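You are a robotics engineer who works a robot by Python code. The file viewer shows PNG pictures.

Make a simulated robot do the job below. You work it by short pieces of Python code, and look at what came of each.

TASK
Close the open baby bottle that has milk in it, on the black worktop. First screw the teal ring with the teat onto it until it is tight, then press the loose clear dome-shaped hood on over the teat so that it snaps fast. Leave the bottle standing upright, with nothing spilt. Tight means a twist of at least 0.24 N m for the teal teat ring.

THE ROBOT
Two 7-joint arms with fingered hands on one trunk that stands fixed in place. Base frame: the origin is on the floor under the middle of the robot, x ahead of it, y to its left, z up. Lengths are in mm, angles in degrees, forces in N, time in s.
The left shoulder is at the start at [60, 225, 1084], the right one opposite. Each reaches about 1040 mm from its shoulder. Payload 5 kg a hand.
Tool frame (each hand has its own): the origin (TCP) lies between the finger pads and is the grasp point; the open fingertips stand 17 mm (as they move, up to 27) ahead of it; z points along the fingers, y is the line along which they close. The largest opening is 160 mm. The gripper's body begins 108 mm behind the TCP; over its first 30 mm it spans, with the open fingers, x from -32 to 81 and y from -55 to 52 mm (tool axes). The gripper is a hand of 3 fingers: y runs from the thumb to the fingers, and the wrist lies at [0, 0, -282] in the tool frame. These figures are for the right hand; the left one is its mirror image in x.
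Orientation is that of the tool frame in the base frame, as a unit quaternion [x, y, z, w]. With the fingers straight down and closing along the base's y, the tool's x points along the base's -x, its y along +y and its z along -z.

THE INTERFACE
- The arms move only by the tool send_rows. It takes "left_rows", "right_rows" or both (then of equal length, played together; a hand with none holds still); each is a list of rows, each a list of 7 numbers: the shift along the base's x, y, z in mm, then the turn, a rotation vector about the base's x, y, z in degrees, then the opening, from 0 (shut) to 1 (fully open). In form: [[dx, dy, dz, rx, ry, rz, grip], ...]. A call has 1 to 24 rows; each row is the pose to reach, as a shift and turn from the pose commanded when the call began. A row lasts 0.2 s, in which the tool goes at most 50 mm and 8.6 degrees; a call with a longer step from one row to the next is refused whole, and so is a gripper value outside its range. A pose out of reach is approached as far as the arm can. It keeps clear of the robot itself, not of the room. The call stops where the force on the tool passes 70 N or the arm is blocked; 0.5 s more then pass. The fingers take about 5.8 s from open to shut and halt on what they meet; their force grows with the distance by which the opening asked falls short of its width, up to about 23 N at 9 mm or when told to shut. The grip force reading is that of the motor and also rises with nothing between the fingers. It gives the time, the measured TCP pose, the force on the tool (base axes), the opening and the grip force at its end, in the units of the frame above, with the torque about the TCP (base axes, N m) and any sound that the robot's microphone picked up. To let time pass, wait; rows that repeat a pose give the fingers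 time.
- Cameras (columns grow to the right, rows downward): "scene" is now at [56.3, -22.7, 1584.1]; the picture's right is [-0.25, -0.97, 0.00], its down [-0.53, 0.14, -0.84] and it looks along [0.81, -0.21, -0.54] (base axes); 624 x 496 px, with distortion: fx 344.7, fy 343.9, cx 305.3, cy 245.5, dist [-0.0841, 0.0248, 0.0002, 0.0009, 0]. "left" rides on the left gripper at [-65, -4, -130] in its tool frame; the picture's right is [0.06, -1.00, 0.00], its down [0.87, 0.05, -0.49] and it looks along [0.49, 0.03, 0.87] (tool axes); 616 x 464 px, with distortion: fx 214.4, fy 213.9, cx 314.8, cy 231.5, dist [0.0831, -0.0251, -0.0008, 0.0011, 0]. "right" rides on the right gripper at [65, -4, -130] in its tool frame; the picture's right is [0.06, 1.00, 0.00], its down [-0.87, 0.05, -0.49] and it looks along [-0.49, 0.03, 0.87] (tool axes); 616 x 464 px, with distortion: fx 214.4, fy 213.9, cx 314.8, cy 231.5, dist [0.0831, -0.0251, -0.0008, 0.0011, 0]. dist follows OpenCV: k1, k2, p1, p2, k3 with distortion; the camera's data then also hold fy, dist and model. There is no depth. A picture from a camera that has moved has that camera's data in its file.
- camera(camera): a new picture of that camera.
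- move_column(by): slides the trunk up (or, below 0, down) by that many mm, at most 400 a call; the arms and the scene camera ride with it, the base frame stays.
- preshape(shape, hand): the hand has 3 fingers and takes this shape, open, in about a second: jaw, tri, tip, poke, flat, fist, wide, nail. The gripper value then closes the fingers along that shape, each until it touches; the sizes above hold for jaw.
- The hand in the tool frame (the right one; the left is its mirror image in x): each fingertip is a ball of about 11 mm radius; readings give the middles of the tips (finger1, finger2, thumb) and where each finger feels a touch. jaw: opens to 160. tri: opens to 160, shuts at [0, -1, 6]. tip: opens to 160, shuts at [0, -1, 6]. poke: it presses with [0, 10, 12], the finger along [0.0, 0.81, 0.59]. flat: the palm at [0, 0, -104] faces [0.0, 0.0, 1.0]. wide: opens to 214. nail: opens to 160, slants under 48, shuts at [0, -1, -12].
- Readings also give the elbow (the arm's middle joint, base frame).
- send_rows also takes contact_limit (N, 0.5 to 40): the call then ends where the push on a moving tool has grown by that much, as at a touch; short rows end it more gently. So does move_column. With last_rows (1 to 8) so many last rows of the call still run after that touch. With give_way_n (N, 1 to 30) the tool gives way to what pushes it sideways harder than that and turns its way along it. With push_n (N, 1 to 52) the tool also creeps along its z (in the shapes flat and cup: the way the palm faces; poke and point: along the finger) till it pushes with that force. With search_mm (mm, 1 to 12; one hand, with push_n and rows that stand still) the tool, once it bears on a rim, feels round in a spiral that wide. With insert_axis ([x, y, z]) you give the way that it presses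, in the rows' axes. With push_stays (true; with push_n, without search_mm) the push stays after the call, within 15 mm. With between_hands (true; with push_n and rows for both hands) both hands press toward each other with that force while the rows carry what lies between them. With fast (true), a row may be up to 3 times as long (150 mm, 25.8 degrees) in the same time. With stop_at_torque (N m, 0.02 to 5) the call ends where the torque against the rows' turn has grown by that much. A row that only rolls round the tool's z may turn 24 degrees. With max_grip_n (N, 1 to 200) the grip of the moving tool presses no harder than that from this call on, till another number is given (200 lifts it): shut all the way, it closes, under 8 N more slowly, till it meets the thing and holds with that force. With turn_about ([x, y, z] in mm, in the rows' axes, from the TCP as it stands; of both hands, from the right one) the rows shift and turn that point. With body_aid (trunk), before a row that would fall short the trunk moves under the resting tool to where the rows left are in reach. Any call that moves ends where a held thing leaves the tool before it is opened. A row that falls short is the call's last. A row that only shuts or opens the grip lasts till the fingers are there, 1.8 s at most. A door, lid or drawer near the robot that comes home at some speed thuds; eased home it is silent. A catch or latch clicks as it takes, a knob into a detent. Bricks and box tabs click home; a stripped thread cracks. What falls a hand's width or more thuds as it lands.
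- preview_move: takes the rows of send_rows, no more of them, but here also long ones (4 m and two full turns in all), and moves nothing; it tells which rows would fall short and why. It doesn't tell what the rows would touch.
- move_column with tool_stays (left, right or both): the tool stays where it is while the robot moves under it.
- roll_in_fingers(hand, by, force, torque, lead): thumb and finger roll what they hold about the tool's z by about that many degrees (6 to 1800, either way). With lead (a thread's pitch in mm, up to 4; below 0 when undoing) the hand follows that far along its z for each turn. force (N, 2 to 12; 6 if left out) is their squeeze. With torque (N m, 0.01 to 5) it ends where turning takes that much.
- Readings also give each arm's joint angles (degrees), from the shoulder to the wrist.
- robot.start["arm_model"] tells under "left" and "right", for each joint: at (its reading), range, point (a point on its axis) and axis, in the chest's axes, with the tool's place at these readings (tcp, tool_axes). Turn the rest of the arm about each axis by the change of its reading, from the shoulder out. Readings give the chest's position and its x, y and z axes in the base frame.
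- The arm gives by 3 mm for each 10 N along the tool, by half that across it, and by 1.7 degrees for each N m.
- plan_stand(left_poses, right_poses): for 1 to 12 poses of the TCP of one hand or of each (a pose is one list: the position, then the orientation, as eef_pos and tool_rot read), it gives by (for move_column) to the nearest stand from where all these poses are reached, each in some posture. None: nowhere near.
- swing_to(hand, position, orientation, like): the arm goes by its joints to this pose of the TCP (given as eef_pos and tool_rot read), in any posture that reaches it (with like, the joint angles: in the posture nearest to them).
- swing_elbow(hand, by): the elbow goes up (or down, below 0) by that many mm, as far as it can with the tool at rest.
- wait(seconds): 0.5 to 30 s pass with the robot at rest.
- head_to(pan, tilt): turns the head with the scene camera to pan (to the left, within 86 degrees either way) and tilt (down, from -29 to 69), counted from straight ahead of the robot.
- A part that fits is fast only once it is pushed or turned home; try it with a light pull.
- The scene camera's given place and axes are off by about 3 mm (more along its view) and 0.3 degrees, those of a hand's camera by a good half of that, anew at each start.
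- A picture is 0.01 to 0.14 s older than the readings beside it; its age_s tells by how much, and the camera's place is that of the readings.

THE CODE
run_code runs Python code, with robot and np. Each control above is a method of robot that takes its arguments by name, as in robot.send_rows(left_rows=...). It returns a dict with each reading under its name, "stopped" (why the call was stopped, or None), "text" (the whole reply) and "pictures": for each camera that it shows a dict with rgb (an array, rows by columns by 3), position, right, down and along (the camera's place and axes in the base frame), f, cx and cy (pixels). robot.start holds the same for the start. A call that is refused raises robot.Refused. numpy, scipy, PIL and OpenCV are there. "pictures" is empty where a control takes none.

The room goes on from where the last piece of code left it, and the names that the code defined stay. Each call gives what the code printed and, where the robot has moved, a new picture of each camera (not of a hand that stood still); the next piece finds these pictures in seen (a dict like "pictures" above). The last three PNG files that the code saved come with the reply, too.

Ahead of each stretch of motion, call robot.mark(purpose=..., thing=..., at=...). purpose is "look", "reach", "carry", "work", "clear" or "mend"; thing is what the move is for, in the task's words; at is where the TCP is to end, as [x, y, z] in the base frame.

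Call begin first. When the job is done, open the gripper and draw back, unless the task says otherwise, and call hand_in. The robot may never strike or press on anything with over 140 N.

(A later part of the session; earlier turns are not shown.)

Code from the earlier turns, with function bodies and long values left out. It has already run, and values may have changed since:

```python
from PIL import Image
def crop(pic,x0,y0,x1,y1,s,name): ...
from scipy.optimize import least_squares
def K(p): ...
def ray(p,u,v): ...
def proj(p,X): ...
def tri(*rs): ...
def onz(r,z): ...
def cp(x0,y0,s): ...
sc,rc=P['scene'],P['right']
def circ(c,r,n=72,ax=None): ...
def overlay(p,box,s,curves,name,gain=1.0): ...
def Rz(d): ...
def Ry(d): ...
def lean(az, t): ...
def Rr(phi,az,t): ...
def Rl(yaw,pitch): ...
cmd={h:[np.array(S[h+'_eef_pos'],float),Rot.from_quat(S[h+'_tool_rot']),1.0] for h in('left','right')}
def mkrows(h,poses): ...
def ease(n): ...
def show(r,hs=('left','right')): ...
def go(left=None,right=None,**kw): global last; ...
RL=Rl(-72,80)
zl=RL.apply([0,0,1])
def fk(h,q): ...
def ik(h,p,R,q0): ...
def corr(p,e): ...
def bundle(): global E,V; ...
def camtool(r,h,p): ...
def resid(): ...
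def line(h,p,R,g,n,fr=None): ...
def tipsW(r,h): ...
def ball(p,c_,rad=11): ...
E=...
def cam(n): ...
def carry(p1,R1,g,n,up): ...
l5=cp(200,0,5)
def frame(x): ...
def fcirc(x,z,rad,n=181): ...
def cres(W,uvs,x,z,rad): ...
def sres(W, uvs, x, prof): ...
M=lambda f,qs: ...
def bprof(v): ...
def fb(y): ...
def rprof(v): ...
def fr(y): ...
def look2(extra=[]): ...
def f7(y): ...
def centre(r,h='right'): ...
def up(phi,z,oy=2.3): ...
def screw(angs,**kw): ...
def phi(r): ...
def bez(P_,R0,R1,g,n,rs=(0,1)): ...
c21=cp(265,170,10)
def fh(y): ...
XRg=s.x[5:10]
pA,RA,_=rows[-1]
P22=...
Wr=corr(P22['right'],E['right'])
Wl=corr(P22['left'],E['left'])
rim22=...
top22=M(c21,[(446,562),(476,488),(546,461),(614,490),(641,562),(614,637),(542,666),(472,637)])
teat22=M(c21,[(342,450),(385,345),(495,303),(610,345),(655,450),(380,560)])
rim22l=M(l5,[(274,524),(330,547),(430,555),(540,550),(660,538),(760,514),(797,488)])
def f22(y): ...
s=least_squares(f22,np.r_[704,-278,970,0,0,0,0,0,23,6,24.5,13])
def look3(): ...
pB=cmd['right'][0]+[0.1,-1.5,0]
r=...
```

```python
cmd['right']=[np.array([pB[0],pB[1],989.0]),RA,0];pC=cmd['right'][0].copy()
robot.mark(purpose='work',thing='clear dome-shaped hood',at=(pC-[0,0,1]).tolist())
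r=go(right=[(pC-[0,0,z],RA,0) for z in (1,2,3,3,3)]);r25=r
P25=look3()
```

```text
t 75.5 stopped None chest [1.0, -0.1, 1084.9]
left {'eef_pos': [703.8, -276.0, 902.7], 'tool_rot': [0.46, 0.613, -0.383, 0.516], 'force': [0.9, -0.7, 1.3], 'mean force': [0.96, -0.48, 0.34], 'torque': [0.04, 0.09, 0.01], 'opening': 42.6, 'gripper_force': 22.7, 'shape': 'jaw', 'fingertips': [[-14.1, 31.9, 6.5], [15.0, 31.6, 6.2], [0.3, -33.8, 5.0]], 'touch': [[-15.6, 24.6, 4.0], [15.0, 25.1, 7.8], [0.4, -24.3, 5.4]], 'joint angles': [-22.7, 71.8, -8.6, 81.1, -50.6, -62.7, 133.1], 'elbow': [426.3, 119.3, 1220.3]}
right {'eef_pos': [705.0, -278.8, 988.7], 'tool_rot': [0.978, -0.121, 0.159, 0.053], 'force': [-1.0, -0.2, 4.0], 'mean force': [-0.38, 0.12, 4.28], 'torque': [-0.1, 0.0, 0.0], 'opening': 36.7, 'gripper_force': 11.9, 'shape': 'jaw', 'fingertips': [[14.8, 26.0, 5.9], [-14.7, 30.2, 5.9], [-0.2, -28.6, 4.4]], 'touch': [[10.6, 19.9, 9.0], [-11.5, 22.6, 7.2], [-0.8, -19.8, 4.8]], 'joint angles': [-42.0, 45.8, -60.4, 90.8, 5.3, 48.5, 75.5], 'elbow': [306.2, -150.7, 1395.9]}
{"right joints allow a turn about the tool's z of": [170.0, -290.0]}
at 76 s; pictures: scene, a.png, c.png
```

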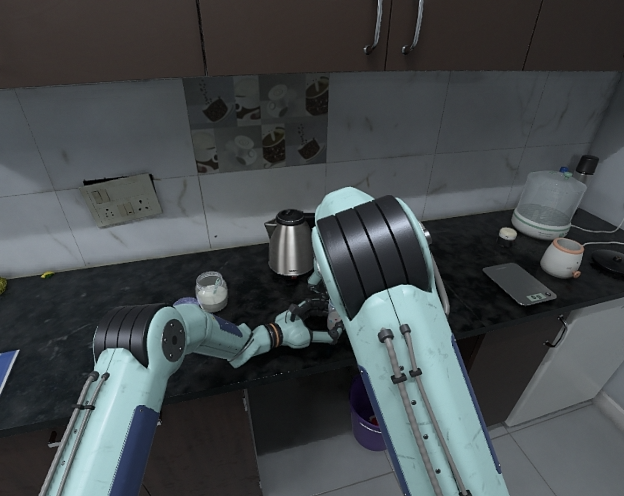

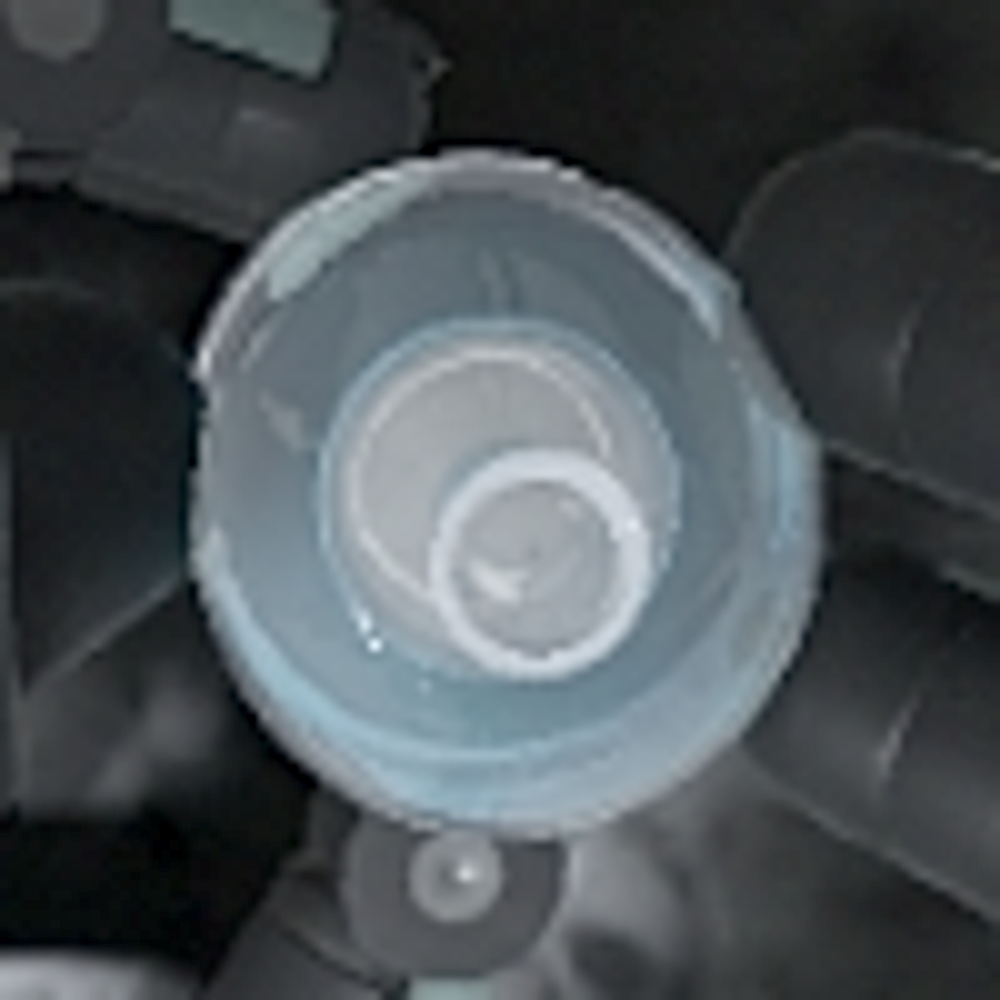

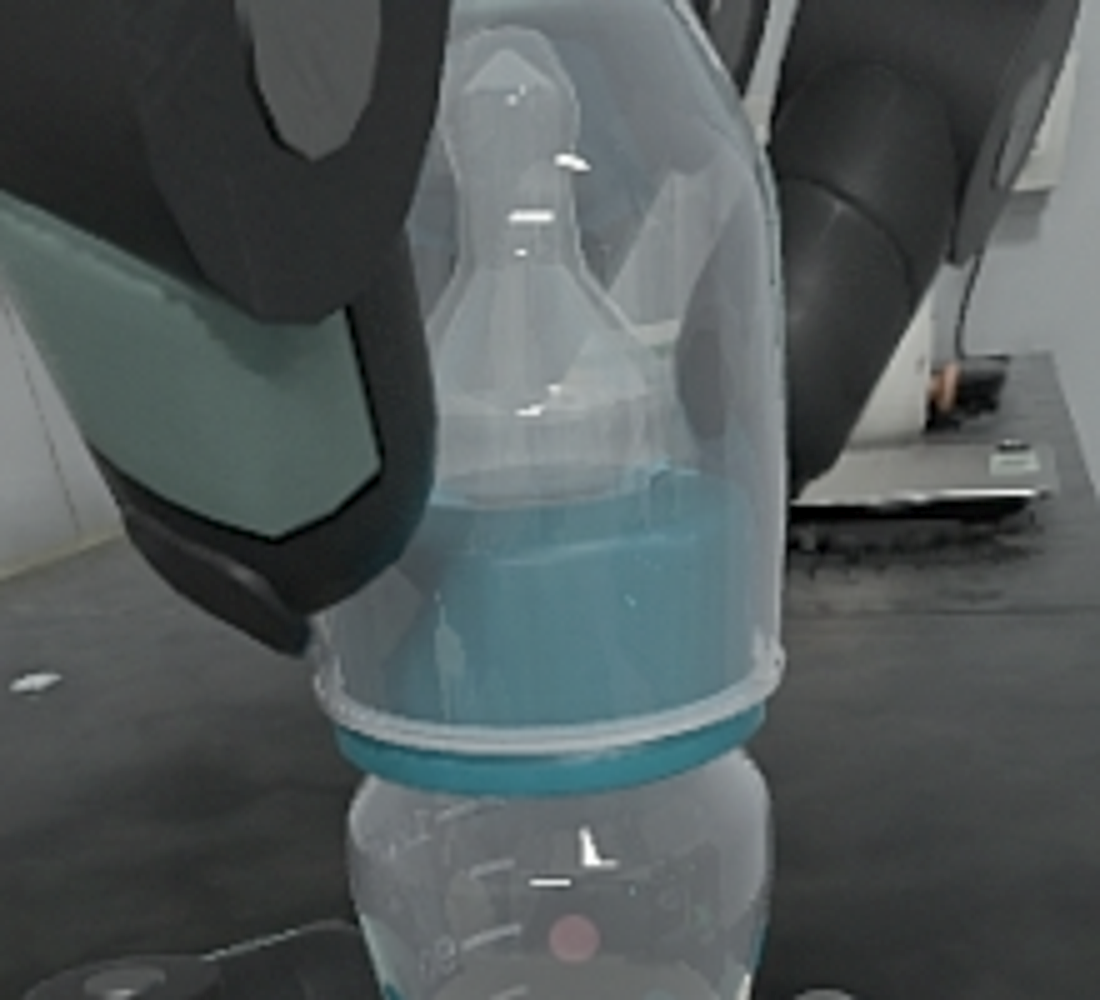

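```python
r=go(right=[(pC-[0,0,z],RA,0) for z in (4.5,6,6)]);r26=r
r=go(right=[(pC+[0,0,z],RA,0) for z in (-3,-.5,.8,1.6,1.6,1.6)]);r27=r
P27=look3()
```

```text
t 76.2 stopped None chest [0.8, -0.1, 1084.9]
left {'eef_pos': [702.7, -274.6, 902.4], 'tool_rot': [0.46, 0.613, -0.383, 0.516], 'force': [0.8, -1.1, -0.8], 'torque': [0.08, 0.06, 0.0], 'opening': 42.6, 'gripper_force': 23.2, 'shape': 'jaw', 'fingertips': [[-14.1, 31.9, 6.5], [15.0, 31.6, 6.2], [0.3, -33.8, 5.0]], 'touch': [[-14.4, 25.4, 4.2], [14.3, 25.2, 7.8], [0.1, -24.1, 6.1]], 'joint angles': [-22.7, 71.8, -8.6, 81.1, -50.6, -62.7, 133.1], 'elbow': [426.3, 119.3, 1220.3]}
right {'eef_pos': [705.1, -278.7, 987.2], 'tool_rot': [0.978, -0.122, 0.161, 0.053], 'force': [0.1, 0.2, 9.7], 'torque': [-0.1, 0.01, -0.01], 'opening': 36.6, 'gripper_force': 11.8, 'shape': 'jaw', 'fingertips': [[14.8, 26.0, 5.9], [-14.7, 30.2, 5.9], [-0.2, -28.6, 4.4]], 'touch': [[10.0, 19.9, 9.2], [-12.2, 22.1, 7.9], [0.0, -20.7, 4.7]], 'joint angles': [-42.0, 45.8, -60.4, 91.1, 5.4, 48.1, 75.6], 'elbow': [307.6, -149.5, 1397.9]}
{"right joints allow a turn about the tool's z of": [170.0, -290.0]}

t 77.6 stopped None chest [1.3, -0.3, 1084.9]
left {'eef_pos': [703.2, -274.9, 903.9], 'tool_rot': [0.461, 0.612, -0.382, 0.516], 'force': [0.0, -0.4, 2.5], 'mean force': [0.28, -0.46, 1.88], 'torque': [0.07, -0.01, -0.02], 'opening': 42.6, 'gripper_force': 22.5, 'shape': 'jaw', 'fingertips': [[-14.1, 31.9, 6.5], [15.0, 31.6, 6.2], [0.3, -33.8, 5.0]], 'touch': [[-14.6, 24.7, 3.6], [15.4, 25.0, 7.7], [0.2, -24.2, 6.2]], 'joint angles': [-22.7, 71.7, -8.6, 81.2, -50.5, -62.7, 133.0], 'elbow': [426.3, 119.3, 1220.3]}
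right {'eef_pos': [704.4, -278.7, 989.0], 'tool_rot': [0.978, -0.122, 0.159, 0.051], 'force': [0.2, 1.3, -3.0], 'mean force': [0.23, 0.71, -3.08], 'torque': [-0.04, 0.02, -0.02], 'opening': 36.6, 'gripper_force': 12.1, 'shape': 'jaw', 'fingertips': [[14.8, 26.0, 5.9], [-14.7, 30.2, 5.9], [-0.2, -28.6, 4.4]], 'touch': [[9.8, 20.0, 7.9], [-11.7, 22.1, 7.0], [-0.2, -19.2, 4.6]], 'joint angles': [-42.0, 45.6, -60.4, 90.8, 5.1, 48.9, 75.4], 'elbow': [305.0, -150.8, 1393.7]}
{"right joints allow a turn about the tool's z of": [170.0, -290.0]}
at 78 s; pictures: scene, a.png, c.png
```

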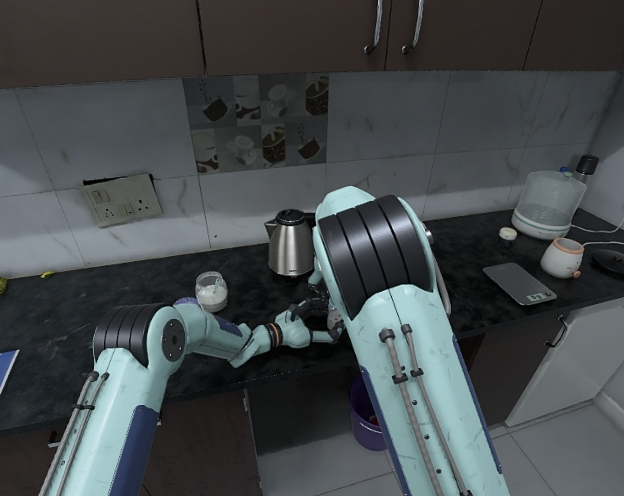

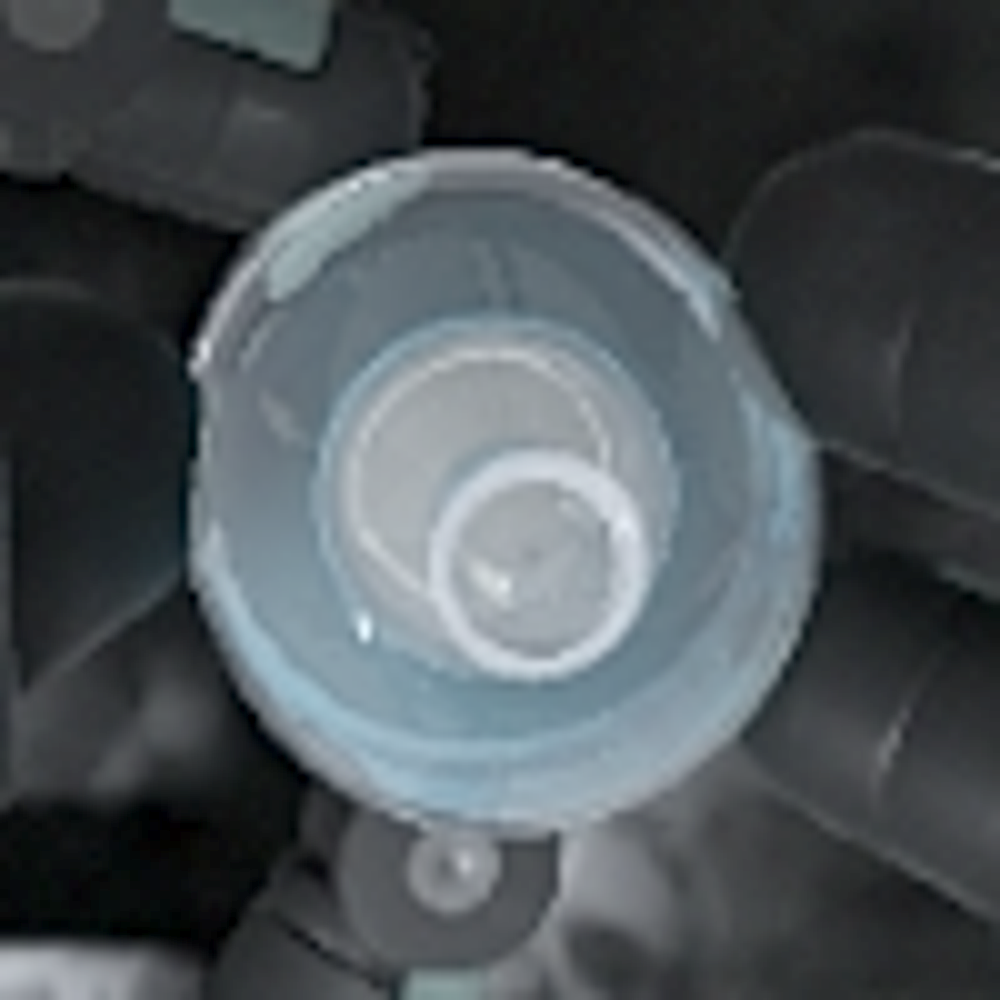

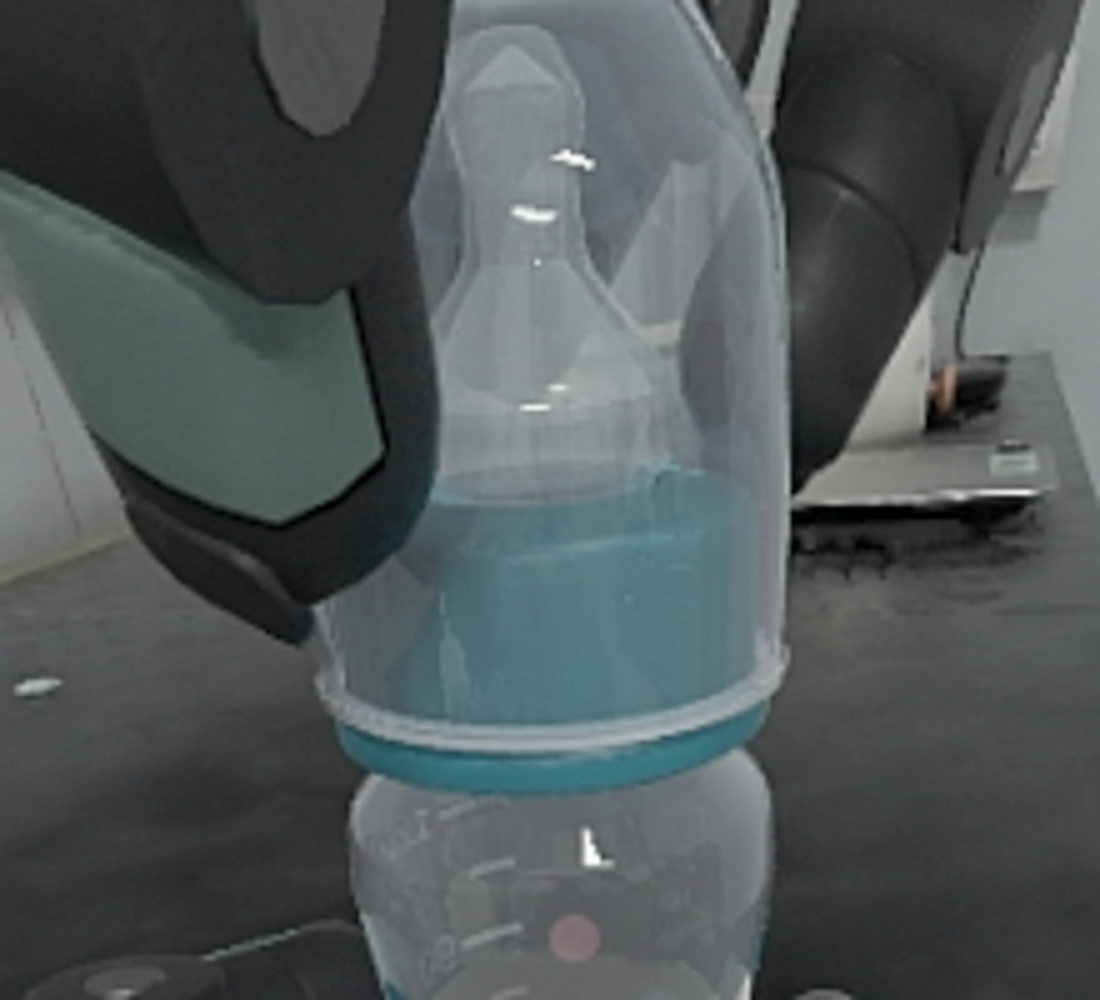

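```python
pn=pC-[0,0,.8];pend=np.array([700,-370,1110.])
Rrows=[(pn,RA,g) for g in (.26,.29,.32,.355,.39)]+bez([pn,pn+[-12,6,85],[690,-300,1110],pend],RA,Rr(180,0,10),.5,14,(.35,1))
pl0=cmd['left'][0];ple=pl0-115*zl+[0,0,25]
Lrows=[(pl0,RL,g) for g in (0,0,.27,.30,.335,.37,.40)]+line('left',ple,RL,.55,12)
t=robot.preview_move(left_rows=mkrows('left',Lrows),right_rows=mkrows('right',Rrows))['text'];print(t)
if t.startswith('every'):
    robot.mark(purpose='clear',thing='baby bottle',at=pend.tolist())
    r=go(left=Lrows,right=Rrows)
    PF={k:cam(k) for k in('left','right','scene')};Wl=corr(PF['left'],E['left'])
    overlay(Wl,(260,80,380,260),6,[circ([704.2,-279.5,954],24.4),circ([704.2,-279.5,858.5],21)],'a.png',1.3)
    o=Image.new('RGB',(1100,1500))
    for i,p in enumerate((sc,PF['scene'])): o.paste(Image.fromarray((255*(p['rgb'][195:345,160:380]/255.)**.6).astype(np.uint8)).resize((1100,750),Image.BICUBIC),(0,750*i))
    o.save('c.png')
```

```text
every row is in reach
left fingertips at the last pose, as now bent (base frame): [[701.0, -167.0, 962.0], [700.0, -161.0, 932.0], [638.0, -181.0, 947.0]]
right fingertips at the last pose, as now bent (base frame): [[716.0, -396.0, 1106.0], [686.0, -400.0, 1101.0], [701.0, -341.0, 1106.0]]
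t 83.1 stopped None chest [0.1, 0.3, 1083.8]
left {'eef_pos': [668.6, -166.4, 948.0], 'tool_rot': [0.461, 0.611, -0.384, 0.516], 'force': [0.7, 0.4, -0.4], 'torque': [0.02, -0.01, 0.01], 'opening': 87.0, 'gripper_force': 0.0, 'shape': 'jaw', 'fingertips': [[-15.0, 54.7, 6.2], [15.6, 53.8, 5.7], [0.0, -55.9, 4.6]], 'joint angles': [-16.9, 58.2, -10.2, 99.0, -53.3, -69.6, 130.9], 'elbow': [408.4, 194.0, 1286.0]}
right {'eef_pos': [700.3, -370.9, 1109.9], 'tool_rot': [0.996, -0.004, 0.086, -0.002], 'force': [0.2, -0.2, 0.3], 'torque': [0.05, -0.01, -0.01], 'opening': 78.6, 'gripper_force': 0.0, 'shape': 'jaw', 'fingertips': [[15.1, 50.0, 5.9], [-15.2, 50.2, 6.8], [-0.1, -52.2, 3.7]], 'joint angles': [-24.9, 38.8, -54.7, 64.8, -9.5, 87.4, 42.6], 'elbow': [319.5, -249.2, 1398.7]}
{"left joints allow a turn about the tool's z of": [360.0, -50.0], "right joints allow a turn about the tool's z of": [200.0, -230.0]}
at 83 s; pictures: scene, right, left, a.png, c.png
```

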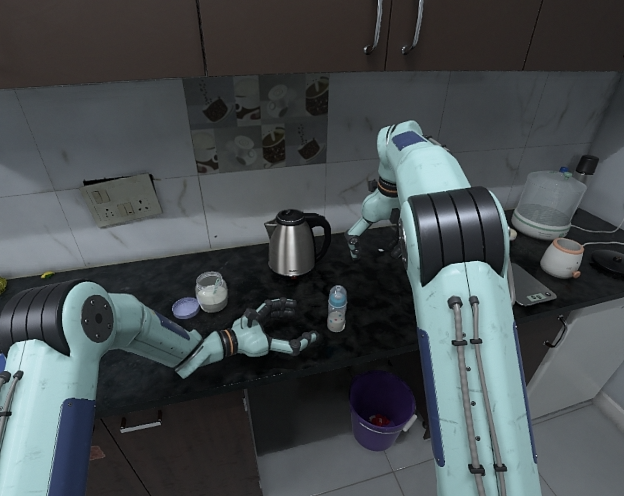

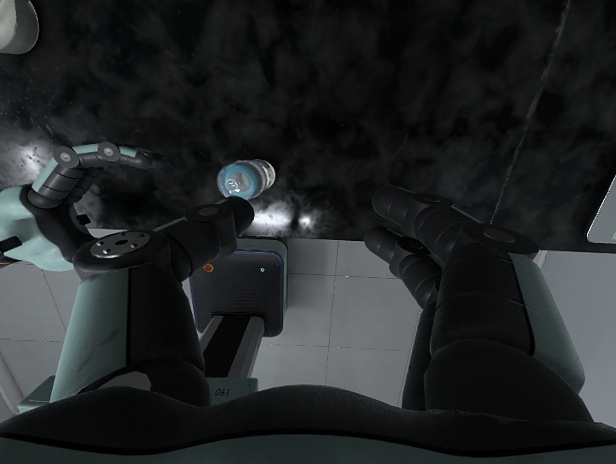

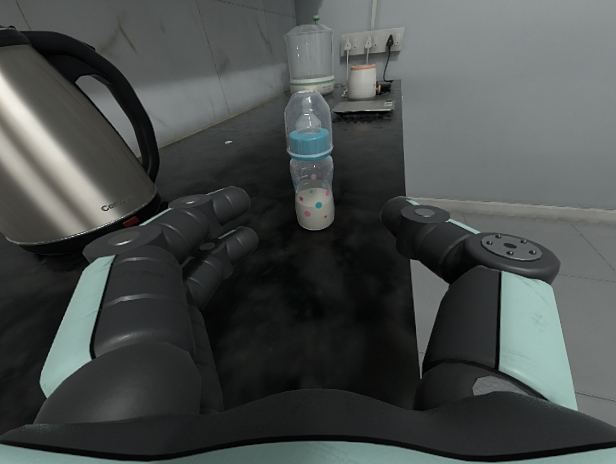

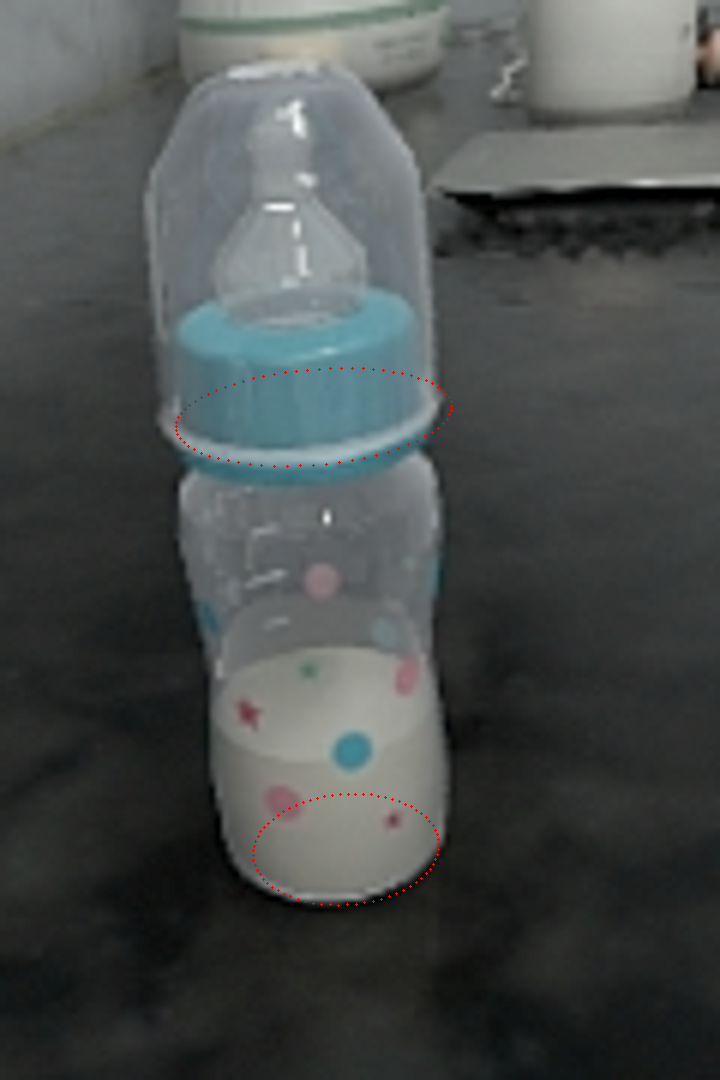

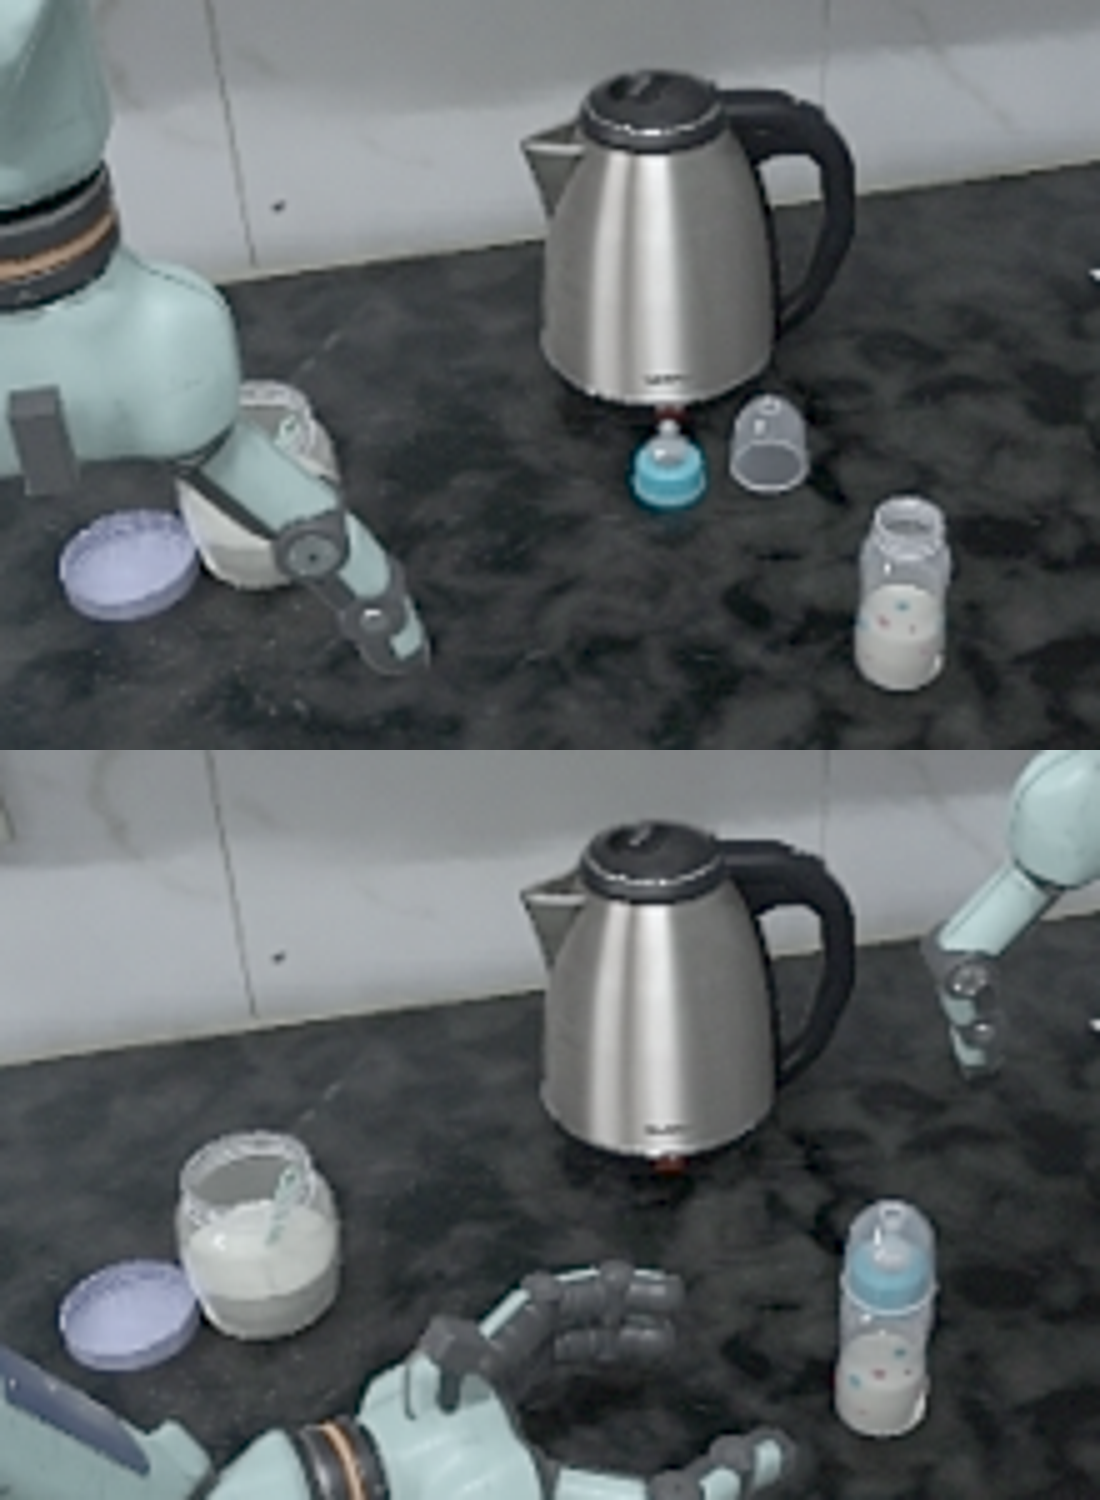

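Request:
hand_in()

```text
Handed in.
```

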